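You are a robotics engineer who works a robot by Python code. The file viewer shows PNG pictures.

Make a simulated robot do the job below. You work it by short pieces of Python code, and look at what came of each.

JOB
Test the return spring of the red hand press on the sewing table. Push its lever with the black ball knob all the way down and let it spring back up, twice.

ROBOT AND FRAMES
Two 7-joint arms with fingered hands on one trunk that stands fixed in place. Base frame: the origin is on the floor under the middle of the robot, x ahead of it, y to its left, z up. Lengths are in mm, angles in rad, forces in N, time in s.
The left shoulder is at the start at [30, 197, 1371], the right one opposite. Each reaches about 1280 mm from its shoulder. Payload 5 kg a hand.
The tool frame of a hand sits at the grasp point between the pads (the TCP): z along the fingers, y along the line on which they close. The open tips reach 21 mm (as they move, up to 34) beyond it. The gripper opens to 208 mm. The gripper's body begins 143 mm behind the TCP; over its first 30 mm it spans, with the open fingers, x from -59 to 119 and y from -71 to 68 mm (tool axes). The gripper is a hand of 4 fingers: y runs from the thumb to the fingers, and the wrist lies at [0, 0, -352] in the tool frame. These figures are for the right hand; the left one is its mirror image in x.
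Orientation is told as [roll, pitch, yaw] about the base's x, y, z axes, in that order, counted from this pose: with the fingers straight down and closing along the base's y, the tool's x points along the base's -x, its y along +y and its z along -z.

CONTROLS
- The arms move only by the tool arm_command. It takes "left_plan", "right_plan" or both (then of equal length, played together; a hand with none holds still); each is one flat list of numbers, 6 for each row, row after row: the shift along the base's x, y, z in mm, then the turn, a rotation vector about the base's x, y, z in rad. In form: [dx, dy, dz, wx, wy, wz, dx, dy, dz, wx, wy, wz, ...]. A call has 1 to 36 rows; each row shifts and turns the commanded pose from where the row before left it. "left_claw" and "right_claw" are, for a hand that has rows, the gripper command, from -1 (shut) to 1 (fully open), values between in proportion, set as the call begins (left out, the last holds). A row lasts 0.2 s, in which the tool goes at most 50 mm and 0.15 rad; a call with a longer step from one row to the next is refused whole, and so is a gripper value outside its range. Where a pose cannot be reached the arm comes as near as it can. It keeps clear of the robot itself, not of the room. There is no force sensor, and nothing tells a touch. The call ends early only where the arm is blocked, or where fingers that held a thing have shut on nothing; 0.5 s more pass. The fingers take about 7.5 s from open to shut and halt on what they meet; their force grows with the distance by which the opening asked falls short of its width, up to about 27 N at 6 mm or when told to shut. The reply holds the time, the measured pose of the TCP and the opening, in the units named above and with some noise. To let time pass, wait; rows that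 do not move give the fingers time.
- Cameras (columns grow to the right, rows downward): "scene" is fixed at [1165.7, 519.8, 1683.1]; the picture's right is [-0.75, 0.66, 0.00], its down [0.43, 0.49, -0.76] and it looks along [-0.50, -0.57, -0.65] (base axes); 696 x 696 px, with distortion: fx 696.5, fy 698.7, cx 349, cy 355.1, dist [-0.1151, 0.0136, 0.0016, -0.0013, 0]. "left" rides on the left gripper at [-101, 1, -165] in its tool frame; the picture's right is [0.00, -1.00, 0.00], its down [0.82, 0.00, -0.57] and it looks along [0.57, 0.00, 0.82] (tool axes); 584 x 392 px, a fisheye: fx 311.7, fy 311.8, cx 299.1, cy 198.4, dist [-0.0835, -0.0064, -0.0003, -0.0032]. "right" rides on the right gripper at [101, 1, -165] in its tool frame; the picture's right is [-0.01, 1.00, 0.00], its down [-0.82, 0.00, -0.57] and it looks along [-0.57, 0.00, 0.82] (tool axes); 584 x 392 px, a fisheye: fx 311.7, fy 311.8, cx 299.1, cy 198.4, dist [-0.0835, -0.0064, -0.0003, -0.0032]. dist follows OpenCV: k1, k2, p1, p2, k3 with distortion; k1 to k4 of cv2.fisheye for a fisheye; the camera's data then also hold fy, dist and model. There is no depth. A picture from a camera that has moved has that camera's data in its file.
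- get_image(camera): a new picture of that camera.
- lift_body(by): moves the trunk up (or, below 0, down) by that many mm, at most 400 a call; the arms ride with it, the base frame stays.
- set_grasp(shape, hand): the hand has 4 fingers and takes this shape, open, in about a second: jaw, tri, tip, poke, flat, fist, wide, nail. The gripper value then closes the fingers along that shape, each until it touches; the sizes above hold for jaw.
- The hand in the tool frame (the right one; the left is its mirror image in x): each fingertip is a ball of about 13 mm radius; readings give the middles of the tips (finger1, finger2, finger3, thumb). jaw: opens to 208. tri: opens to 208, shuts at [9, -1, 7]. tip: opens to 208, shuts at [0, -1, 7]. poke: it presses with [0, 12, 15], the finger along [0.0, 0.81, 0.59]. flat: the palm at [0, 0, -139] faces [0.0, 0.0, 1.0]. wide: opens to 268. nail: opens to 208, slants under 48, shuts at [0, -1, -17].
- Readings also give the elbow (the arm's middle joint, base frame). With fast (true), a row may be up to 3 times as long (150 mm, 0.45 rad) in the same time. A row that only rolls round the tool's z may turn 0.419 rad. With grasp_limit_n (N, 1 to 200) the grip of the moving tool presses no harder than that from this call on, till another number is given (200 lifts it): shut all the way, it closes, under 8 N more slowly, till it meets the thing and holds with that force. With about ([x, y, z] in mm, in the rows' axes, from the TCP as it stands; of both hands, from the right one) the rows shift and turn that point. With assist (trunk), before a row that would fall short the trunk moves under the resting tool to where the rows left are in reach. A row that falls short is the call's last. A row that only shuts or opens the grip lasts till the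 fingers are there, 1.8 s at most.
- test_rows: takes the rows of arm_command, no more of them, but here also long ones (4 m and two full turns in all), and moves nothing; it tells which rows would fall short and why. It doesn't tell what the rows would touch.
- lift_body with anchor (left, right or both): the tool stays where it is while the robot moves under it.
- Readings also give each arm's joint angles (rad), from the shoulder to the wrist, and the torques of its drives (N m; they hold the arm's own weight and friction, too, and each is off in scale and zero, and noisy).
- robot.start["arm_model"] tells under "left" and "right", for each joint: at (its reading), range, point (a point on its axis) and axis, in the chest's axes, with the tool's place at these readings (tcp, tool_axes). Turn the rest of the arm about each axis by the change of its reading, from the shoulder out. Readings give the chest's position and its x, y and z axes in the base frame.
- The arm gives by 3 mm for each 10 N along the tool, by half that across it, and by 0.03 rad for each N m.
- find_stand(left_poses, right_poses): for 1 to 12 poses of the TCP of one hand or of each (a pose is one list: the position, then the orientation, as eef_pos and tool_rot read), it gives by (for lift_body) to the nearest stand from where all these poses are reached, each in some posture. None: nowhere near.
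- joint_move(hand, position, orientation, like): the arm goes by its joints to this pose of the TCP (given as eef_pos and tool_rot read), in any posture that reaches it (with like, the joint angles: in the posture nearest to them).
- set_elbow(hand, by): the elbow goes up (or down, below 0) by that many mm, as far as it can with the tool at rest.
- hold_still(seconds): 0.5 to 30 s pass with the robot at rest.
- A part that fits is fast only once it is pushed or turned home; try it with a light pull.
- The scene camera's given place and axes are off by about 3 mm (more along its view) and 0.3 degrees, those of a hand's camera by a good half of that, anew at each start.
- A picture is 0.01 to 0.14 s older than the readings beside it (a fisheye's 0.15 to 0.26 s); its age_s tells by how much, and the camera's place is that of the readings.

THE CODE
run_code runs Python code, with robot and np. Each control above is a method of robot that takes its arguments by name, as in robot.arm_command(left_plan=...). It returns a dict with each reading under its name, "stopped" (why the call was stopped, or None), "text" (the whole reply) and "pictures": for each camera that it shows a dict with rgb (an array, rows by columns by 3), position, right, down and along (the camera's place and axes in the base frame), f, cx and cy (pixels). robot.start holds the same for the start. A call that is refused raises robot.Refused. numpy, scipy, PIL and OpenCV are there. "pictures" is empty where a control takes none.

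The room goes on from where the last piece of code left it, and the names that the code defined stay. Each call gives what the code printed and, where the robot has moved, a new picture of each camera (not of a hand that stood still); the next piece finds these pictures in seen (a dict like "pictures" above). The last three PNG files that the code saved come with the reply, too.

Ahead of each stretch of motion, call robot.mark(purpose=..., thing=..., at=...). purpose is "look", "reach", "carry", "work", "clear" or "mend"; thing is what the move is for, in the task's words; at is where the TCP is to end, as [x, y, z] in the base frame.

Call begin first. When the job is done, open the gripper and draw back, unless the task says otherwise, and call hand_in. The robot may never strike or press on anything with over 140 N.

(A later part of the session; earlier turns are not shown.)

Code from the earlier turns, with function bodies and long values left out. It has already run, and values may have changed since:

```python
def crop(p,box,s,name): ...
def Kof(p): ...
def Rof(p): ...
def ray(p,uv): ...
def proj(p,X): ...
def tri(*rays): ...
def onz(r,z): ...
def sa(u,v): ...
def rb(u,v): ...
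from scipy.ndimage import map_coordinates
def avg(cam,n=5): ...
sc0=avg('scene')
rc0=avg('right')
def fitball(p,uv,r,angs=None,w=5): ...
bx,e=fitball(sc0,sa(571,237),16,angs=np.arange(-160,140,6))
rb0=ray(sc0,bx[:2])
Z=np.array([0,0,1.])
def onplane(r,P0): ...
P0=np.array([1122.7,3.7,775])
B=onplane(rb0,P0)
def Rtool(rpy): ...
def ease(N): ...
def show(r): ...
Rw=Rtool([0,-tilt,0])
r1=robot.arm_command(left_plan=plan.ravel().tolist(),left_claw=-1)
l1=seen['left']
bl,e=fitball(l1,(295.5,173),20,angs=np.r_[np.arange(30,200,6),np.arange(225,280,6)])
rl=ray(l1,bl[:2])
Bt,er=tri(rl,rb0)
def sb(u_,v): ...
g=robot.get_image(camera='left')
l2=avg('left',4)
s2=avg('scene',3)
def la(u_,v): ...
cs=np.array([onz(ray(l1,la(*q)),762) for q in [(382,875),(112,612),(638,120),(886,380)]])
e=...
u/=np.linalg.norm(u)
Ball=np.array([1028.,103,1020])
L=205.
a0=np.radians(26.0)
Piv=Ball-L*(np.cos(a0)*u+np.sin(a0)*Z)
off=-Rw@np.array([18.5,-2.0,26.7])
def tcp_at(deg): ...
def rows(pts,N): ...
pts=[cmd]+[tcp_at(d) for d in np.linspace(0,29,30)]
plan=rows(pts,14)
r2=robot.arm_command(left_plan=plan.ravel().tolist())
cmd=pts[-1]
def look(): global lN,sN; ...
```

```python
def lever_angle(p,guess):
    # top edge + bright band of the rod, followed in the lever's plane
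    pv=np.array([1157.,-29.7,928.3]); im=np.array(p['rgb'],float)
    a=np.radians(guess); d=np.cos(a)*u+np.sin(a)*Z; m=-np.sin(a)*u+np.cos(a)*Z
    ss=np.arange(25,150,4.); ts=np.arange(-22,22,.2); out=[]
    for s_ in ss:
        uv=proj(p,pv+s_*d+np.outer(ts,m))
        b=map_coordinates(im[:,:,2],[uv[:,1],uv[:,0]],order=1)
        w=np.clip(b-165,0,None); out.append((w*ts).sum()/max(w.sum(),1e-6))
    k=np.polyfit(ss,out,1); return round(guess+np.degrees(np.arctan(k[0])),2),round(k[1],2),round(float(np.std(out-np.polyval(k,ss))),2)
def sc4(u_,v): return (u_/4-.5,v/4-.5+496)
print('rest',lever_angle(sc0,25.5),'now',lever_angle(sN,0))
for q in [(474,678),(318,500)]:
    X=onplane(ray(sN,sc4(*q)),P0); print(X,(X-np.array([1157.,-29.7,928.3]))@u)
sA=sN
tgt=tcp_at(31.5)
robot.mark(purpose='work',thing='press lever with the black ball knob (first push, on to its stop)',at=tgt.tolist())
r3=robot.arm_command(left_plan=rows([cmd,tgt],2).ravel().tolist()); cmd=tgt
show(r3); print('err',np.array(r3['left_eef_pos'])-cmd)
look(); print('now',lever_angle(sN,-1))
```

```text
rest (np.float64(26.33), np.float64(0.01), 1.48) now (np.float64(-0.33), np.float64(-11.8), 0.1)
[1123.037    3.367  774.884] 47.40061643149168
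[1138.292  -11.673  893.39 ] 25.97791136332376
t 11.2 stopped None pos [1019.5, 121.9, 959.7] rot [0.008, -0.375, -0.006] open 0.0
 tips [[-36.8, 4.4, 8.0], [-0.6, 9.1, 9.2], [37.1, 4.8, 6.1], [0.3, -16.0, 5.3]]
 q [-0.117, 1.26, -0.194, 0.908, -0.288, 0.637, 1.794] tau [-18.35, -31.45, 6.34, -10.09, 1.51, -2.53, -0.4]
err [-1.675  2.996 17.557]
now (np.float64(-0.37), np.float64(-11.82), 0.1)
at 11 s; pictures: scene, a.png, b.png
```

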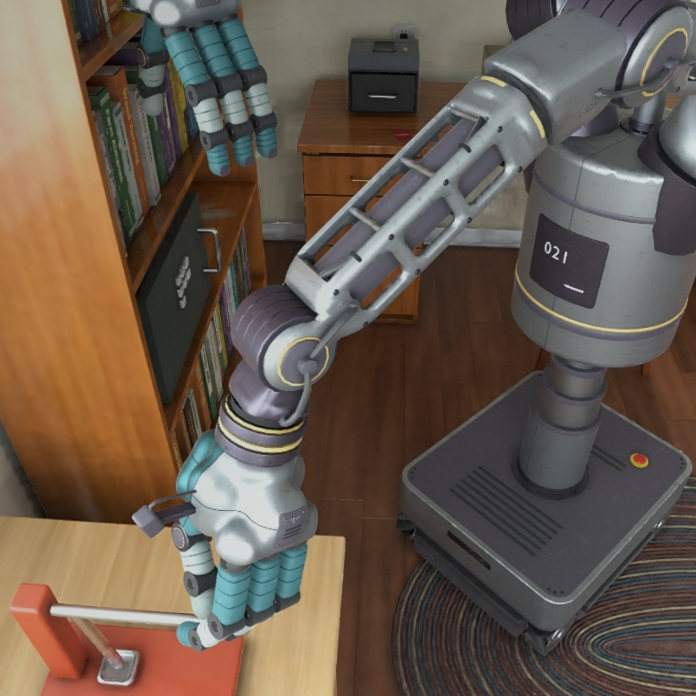

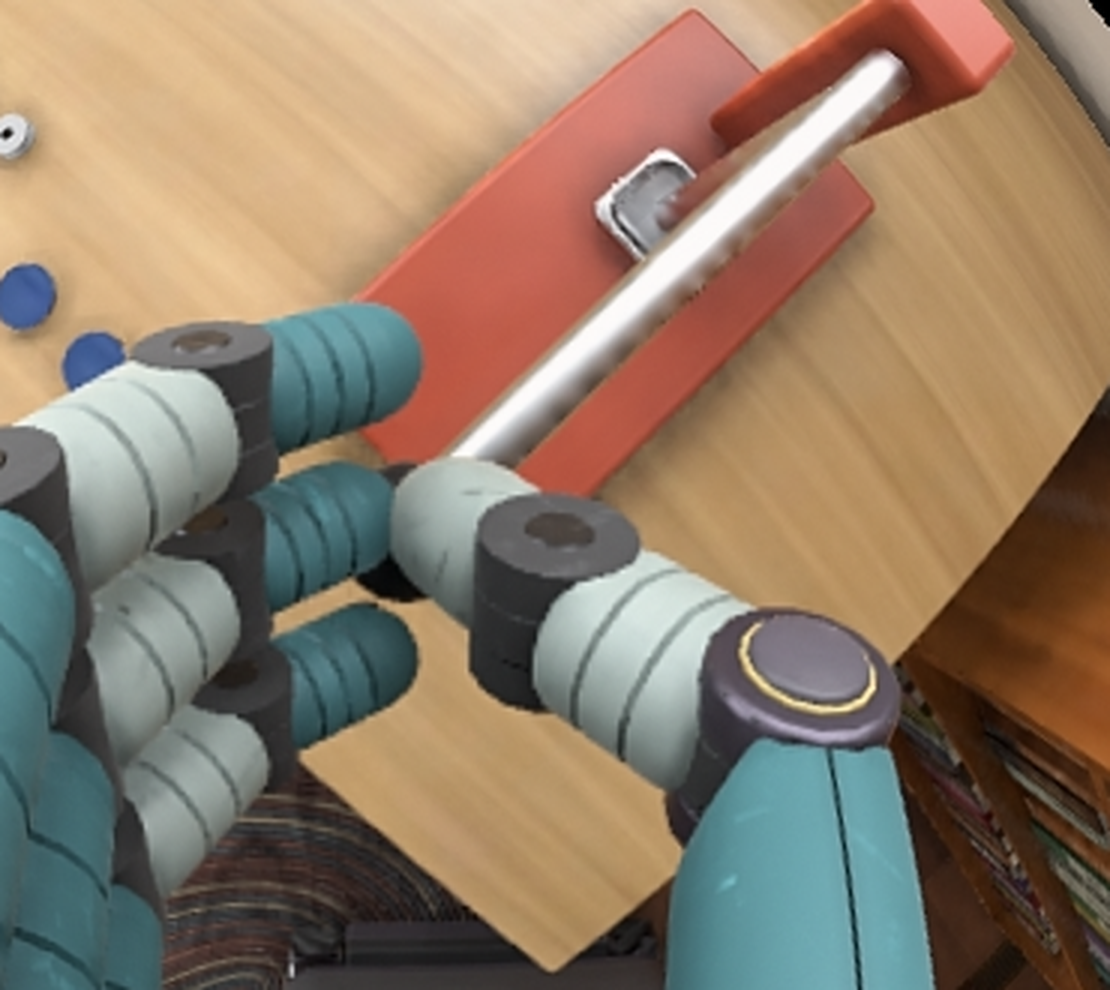

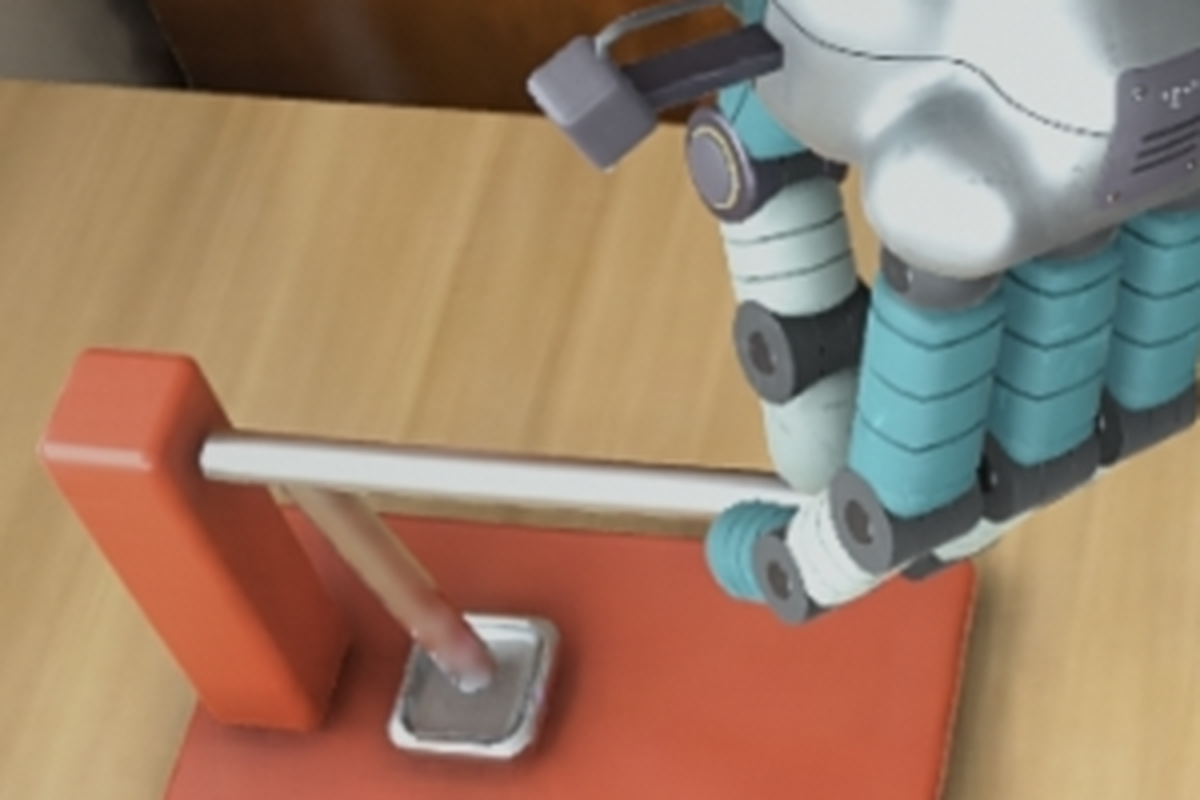

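```python
print('ram tip',tri(ray(lN,(665/3-.5+170,208/3-.5)),ray(sN,sc4(474,678))),'die',tri(ray(lN,(660/3-.5+170,206/3-.5)),ray(sN,sc4(474,680))))
sDown=sN
top=tcp_at(0)+np.array([2,-2,28.])
pts=[cmd]+[tcp_at(d) for d in np.linspace(29,0,30)]+[top]
plan=rows(pts,4); print(np.linalg.norm(plan[:,:3],axis=1))
robot.mark(purpose='clear',thing='press lever (let it spring back up, first time)',at=top.tolist())
r4=robot.arm_command(left_plan=plan.ravel().tolist()); cmd=top
show(r4); print('err',np.array(r4['left_eef_pos'])-cmd)
look(); print('now',lever_angle(sN,25.5))
```

```text
ram tip (array([1125.585,   16.281,  800.578]), [2.0, 2.0]) die (array([1125.829,   18.981,  803.685]), [1.6, 1.6])
[21.997 48.302 48.174 22.007]
t 13.2 stopped None pos [1040.1, 101.6, 1078.8] rot [0.002, -0.379, -0.004] open 0.0
 tips [[-36.9, 6.6, 7.6], [0.3, 10.8, 8.2], [37.0, 6.9, 6.2], [-0.3, -15.2, 4.6]]
 q [-0.162, 1.168, -0.164, 0.829, -0.29, 0.812, 1.791] tau [-23.02, -57.12, 3.49, -23.99, -0.29, -2.26, -0.46]
err [ 2.823 -1.4   -0.857]
now (np.float64(30.5), np.float64(-4.56), 3.64)
at 13 s; pictures: scene, left, a.png, b.png
```

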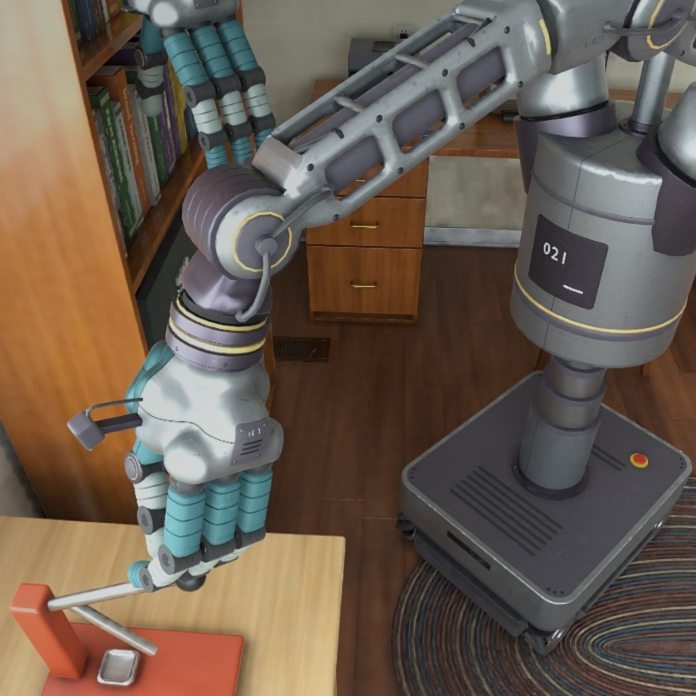

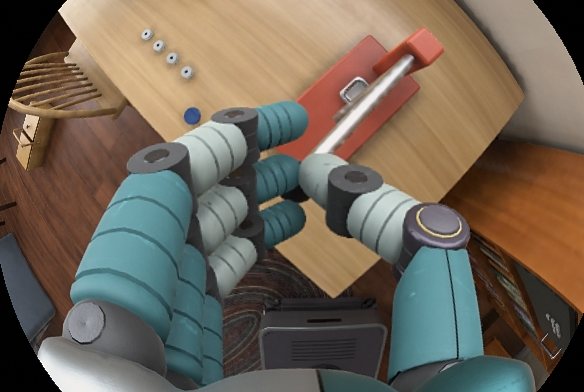

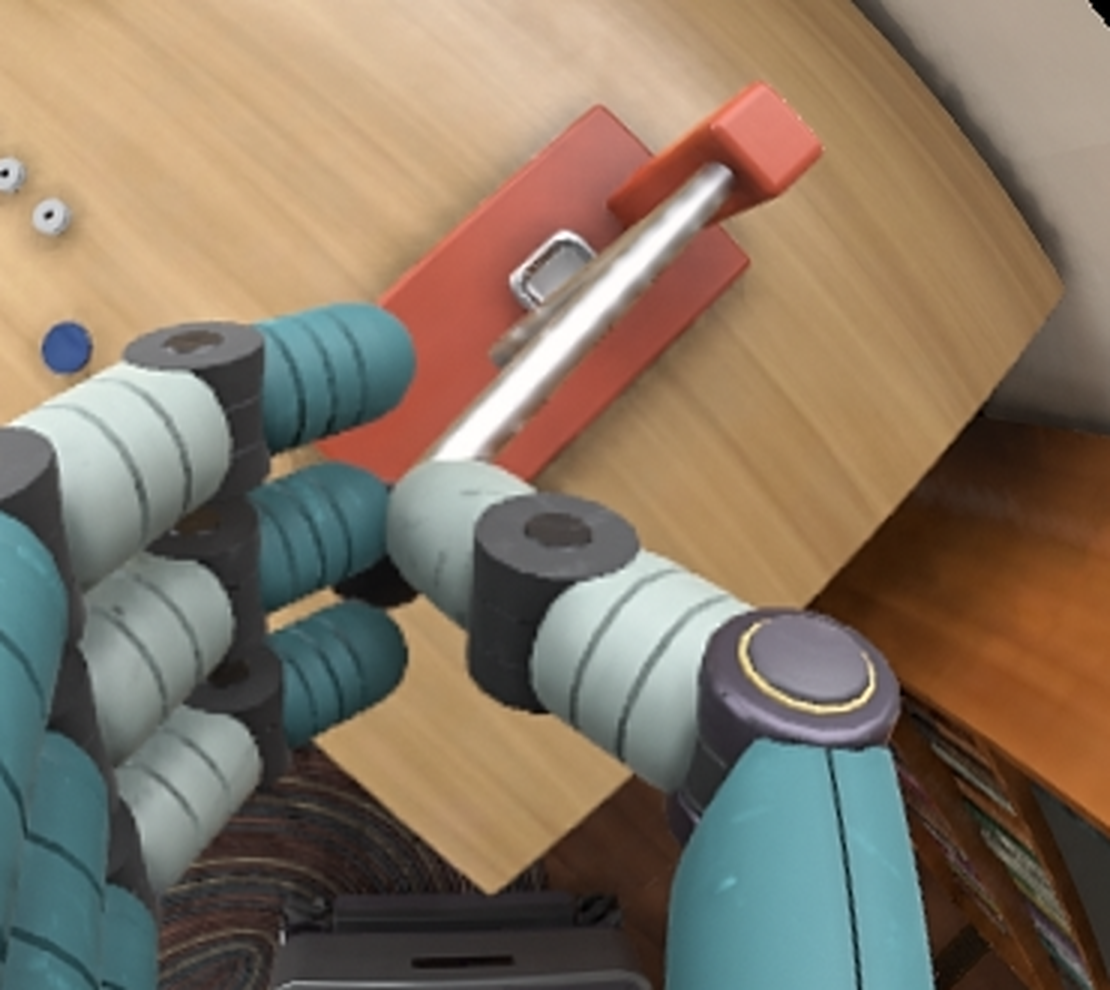

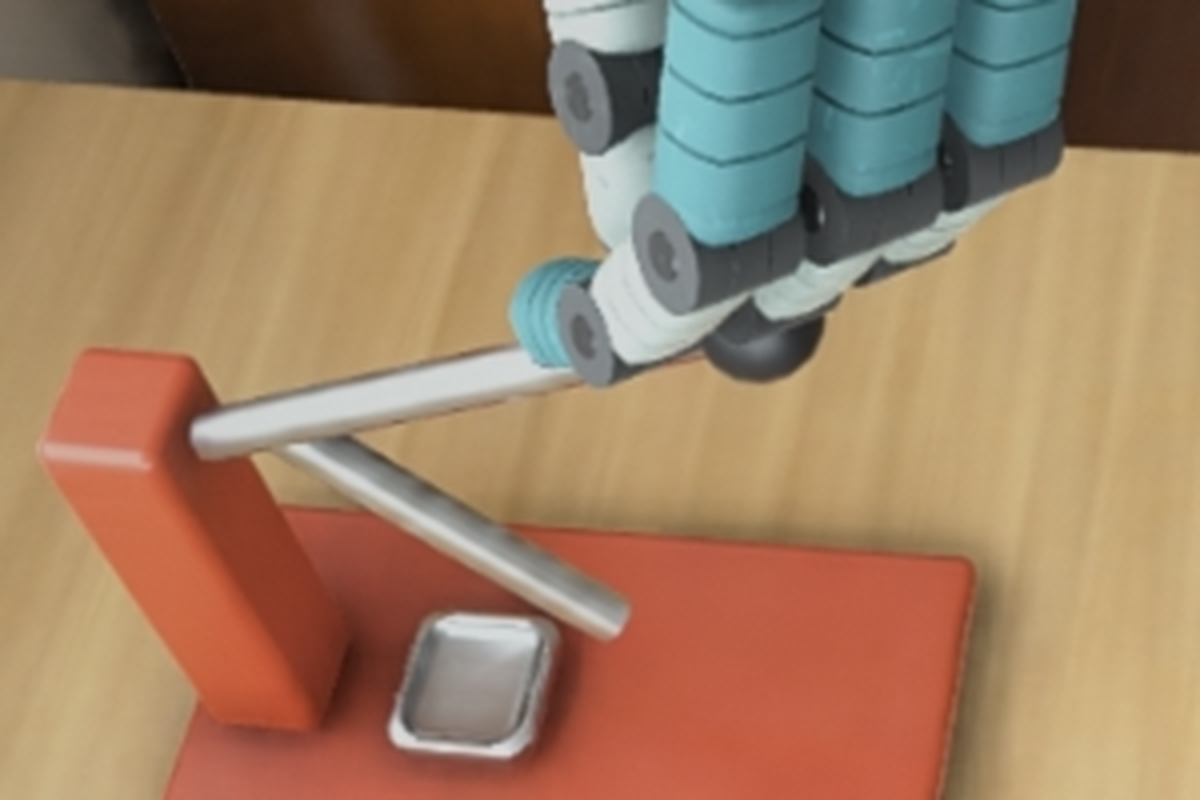

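```python
cur=np.array(r4['left_eef_pos'],float)
pts=[cur]+[tcp_at(d) for d in np.linspace(0,29.7,30)]
robot.mark(purpose='work',thing='press lever with the black ball knob (second push down)',at=pts[-1].tolist())
r5=robot.arm_command(left_plan=rows(pts,10).ravel().tolist()); cmd=pts[-1]
show(r5); print('err',np.array(r5['left_eef_pos'])-cmd)
look(); print('now',lever_angle(sN,-1),'first stop',lever_angle(sDown,-1))
```

```text
t 15.3 stopped None pos [1019.3, 122.5, 958.3] rot [0.003, -0.384, -0.001] open 0.0
 tips [[-36.3, 4.8, 8.2], [0.3, 10.8, 8.2], [37.9, 7.6, 8.5], [-0.3, -15.2, 4.6]]
 q [-0.119, 1.246, -0.195, 0.939, -0.288, 0.609, 1.801] tau [-19.41, -40.74, 2.89, -15.8, 0.29, -1.56, -0.35]
err [-1.507  3.234  9.738]
now (np.float64(-0.36), np.float64(-11.84), 0.11) first stop (np.float64(-0.37), np.float64(-11.82), 0.1)
at 15 s; pictures: scene, left, a.png, b.png
```

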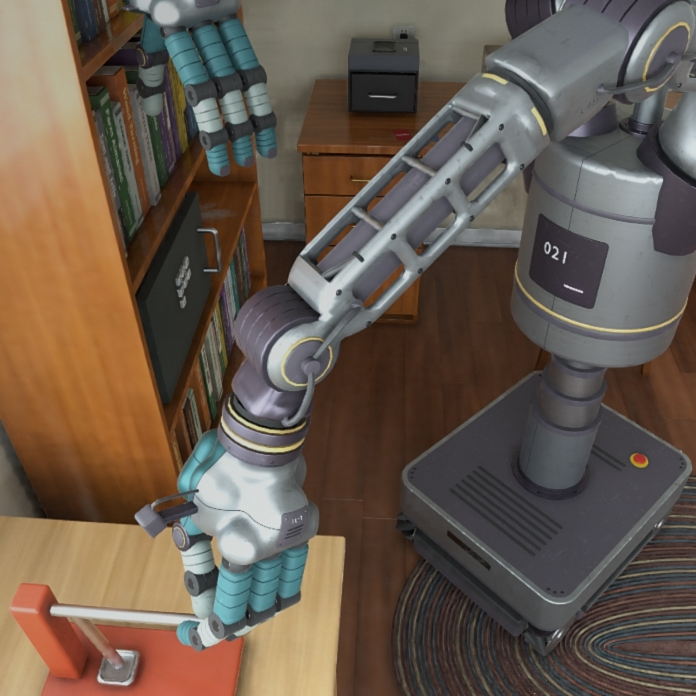

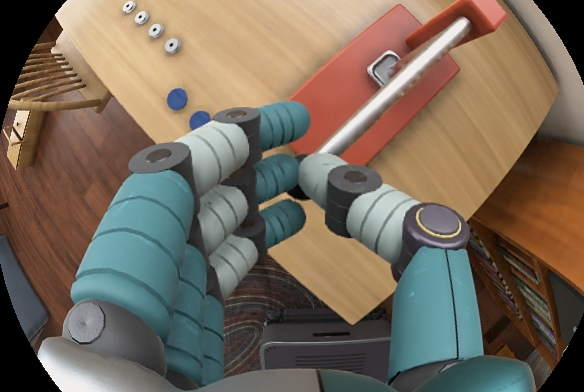

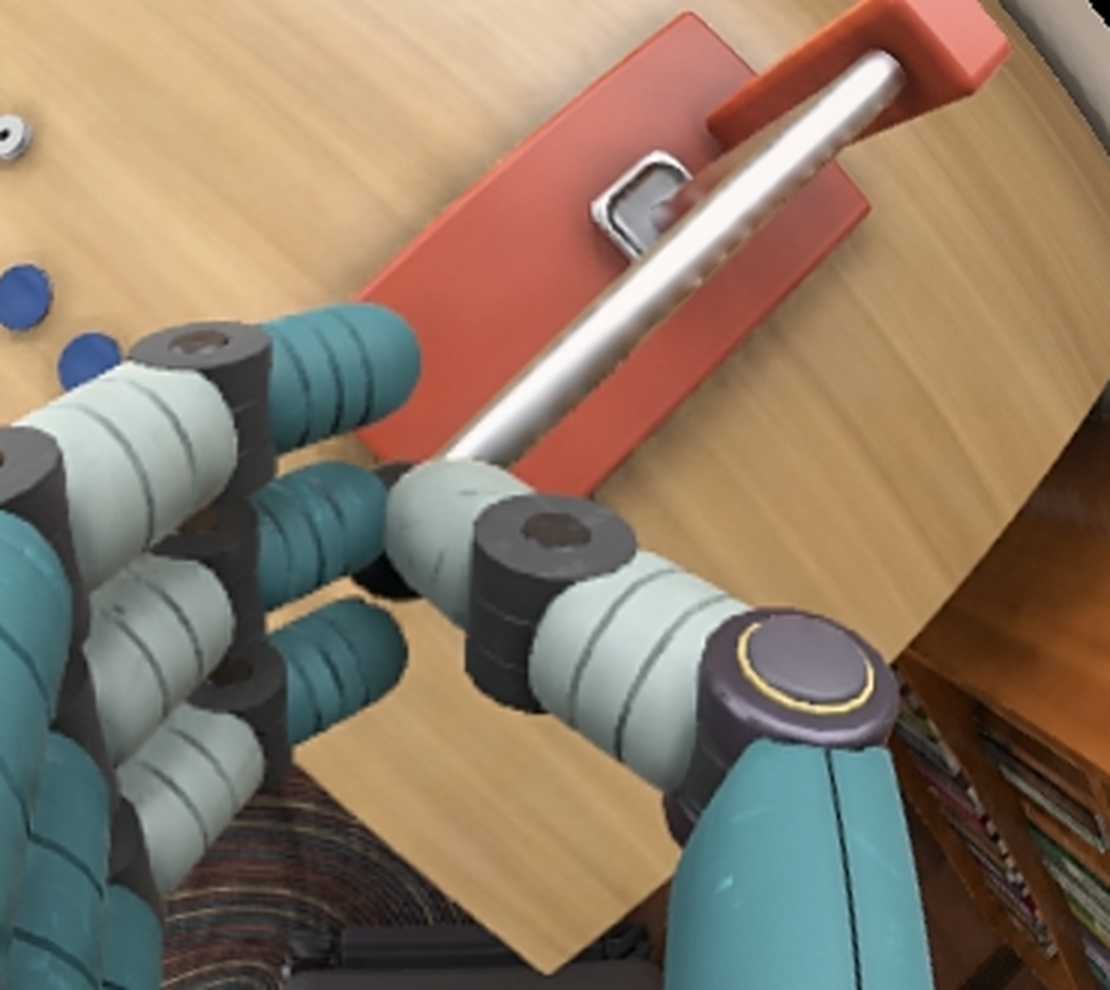

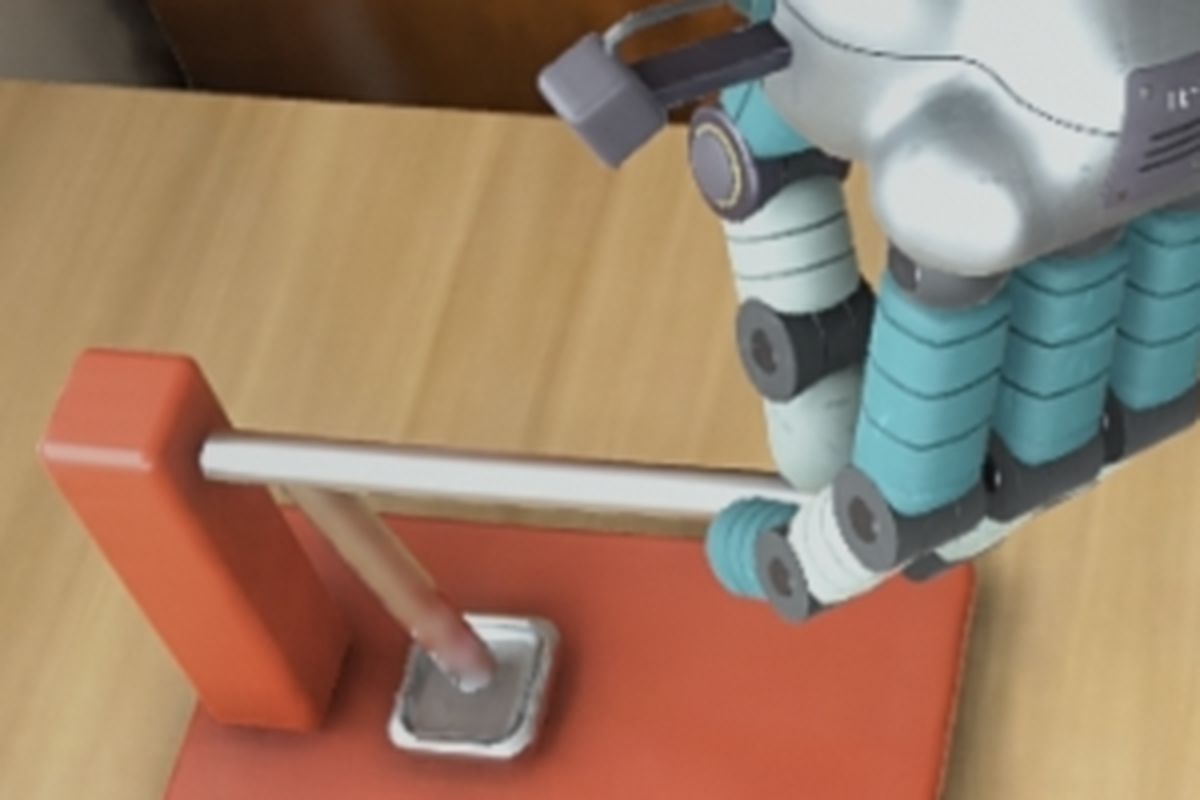

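```python
top=tcp_at(0)+np.array([0,0,35.])
pts=[cmd]+[tcp_at(d) for d in np.linspace(29,0,30)]+[top]
plan=rows(pts,4); print(np.linalg.norm(plan[:,:3],axis=1))
robot.mark(purpose='clear',thing='press lever (let it spring back up, second time)',at=top.tolist())
r6=robot.arm_command(left_plan=plan.ravel().tolist()); cmd=top
show(r6)
if r6['stopped'] is None:
    end=np.array([870.,200,1200])
    robot.mark(purpose='clear',thing='red hand press',at=end.tolist())
    r7=robot.arm_command(left_plan=rows([cmd,end],24).ravel().tolist(),left_claw=1); cmd=end
    show(r7)
```

```text
[22.062 48.445 47.88  22.072]
t 16.6 stopped None pos [1033.8, 104.6, 1086.3] rot [0.005, -0.38, -0.004] open 0.0
 tips [[-36.6, 5.3, 6.6], [0.4, 9.7, 9.0], [36.5, 5.0, 6.9], [0.0, -12.2, 5.0]]
 q [-0.164, 1.145, -0.166, 0.86, -0.293, 0.806, 1.794] tau [-22.74, -56.72, 3.74, -23.37, -0.21, -2.2, -0.43]
t 21.8 stopped None pos [867.4, 200.6, 1201.4] rot [0.001, -0.38, -0.003] open 207.8
 tips [[-37.0, 115.9, 8.7], [0.6, 115.8, 8.9], [37.0, 117.1, 8.8], [-0.3, -119.2, 5.4]]
 q [-0.218, 0.627, -0.25, 1.552, -0.326, 0.616, 1.778] tau [-17.39, -41.86, 3.65, -24.97, -0.15, -2.08, -0.42]
at 22 s; pictures: scene, left
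```

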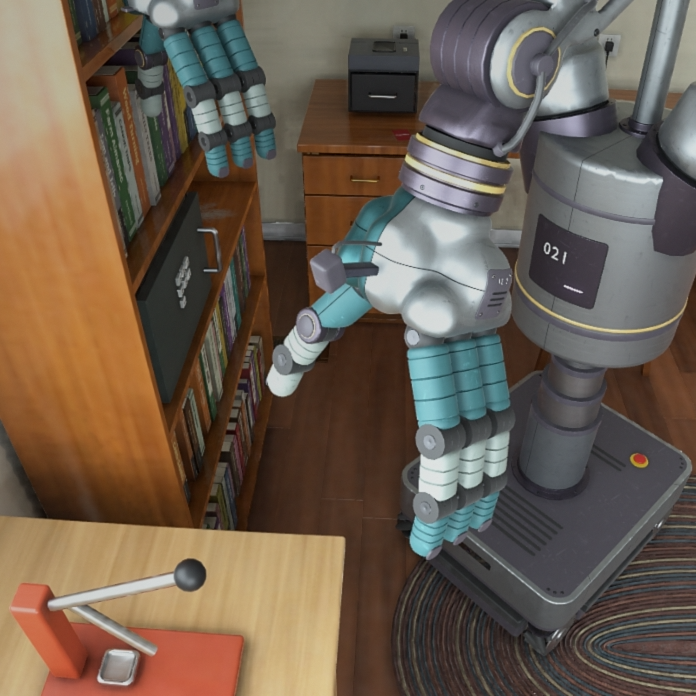

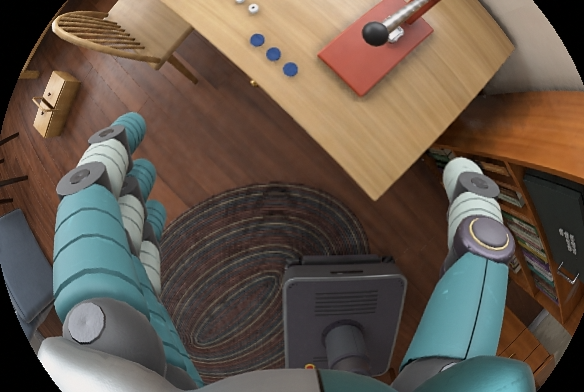

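```python
sE=avg('scene',3)
print(fitball(sE,sa(571,237),16,angs=np.arange(-160,140,6)),bx,lever_angle(sE,25.5),lever_angle(sc0,25.5))
```

```text
(array([189.5  , 574.658,   0.022]), np.float64(0.10159521223606843)) [189.537 574.661   0.022] (np.float64(26.33), np.float64(0.02), 1.46) (np.float64(26.33), np.float64(0.01), 1.48)
at 22 s; pictures: none, as the robot has not moved
```

Request:
hand_in()

```text
Handed in.
```

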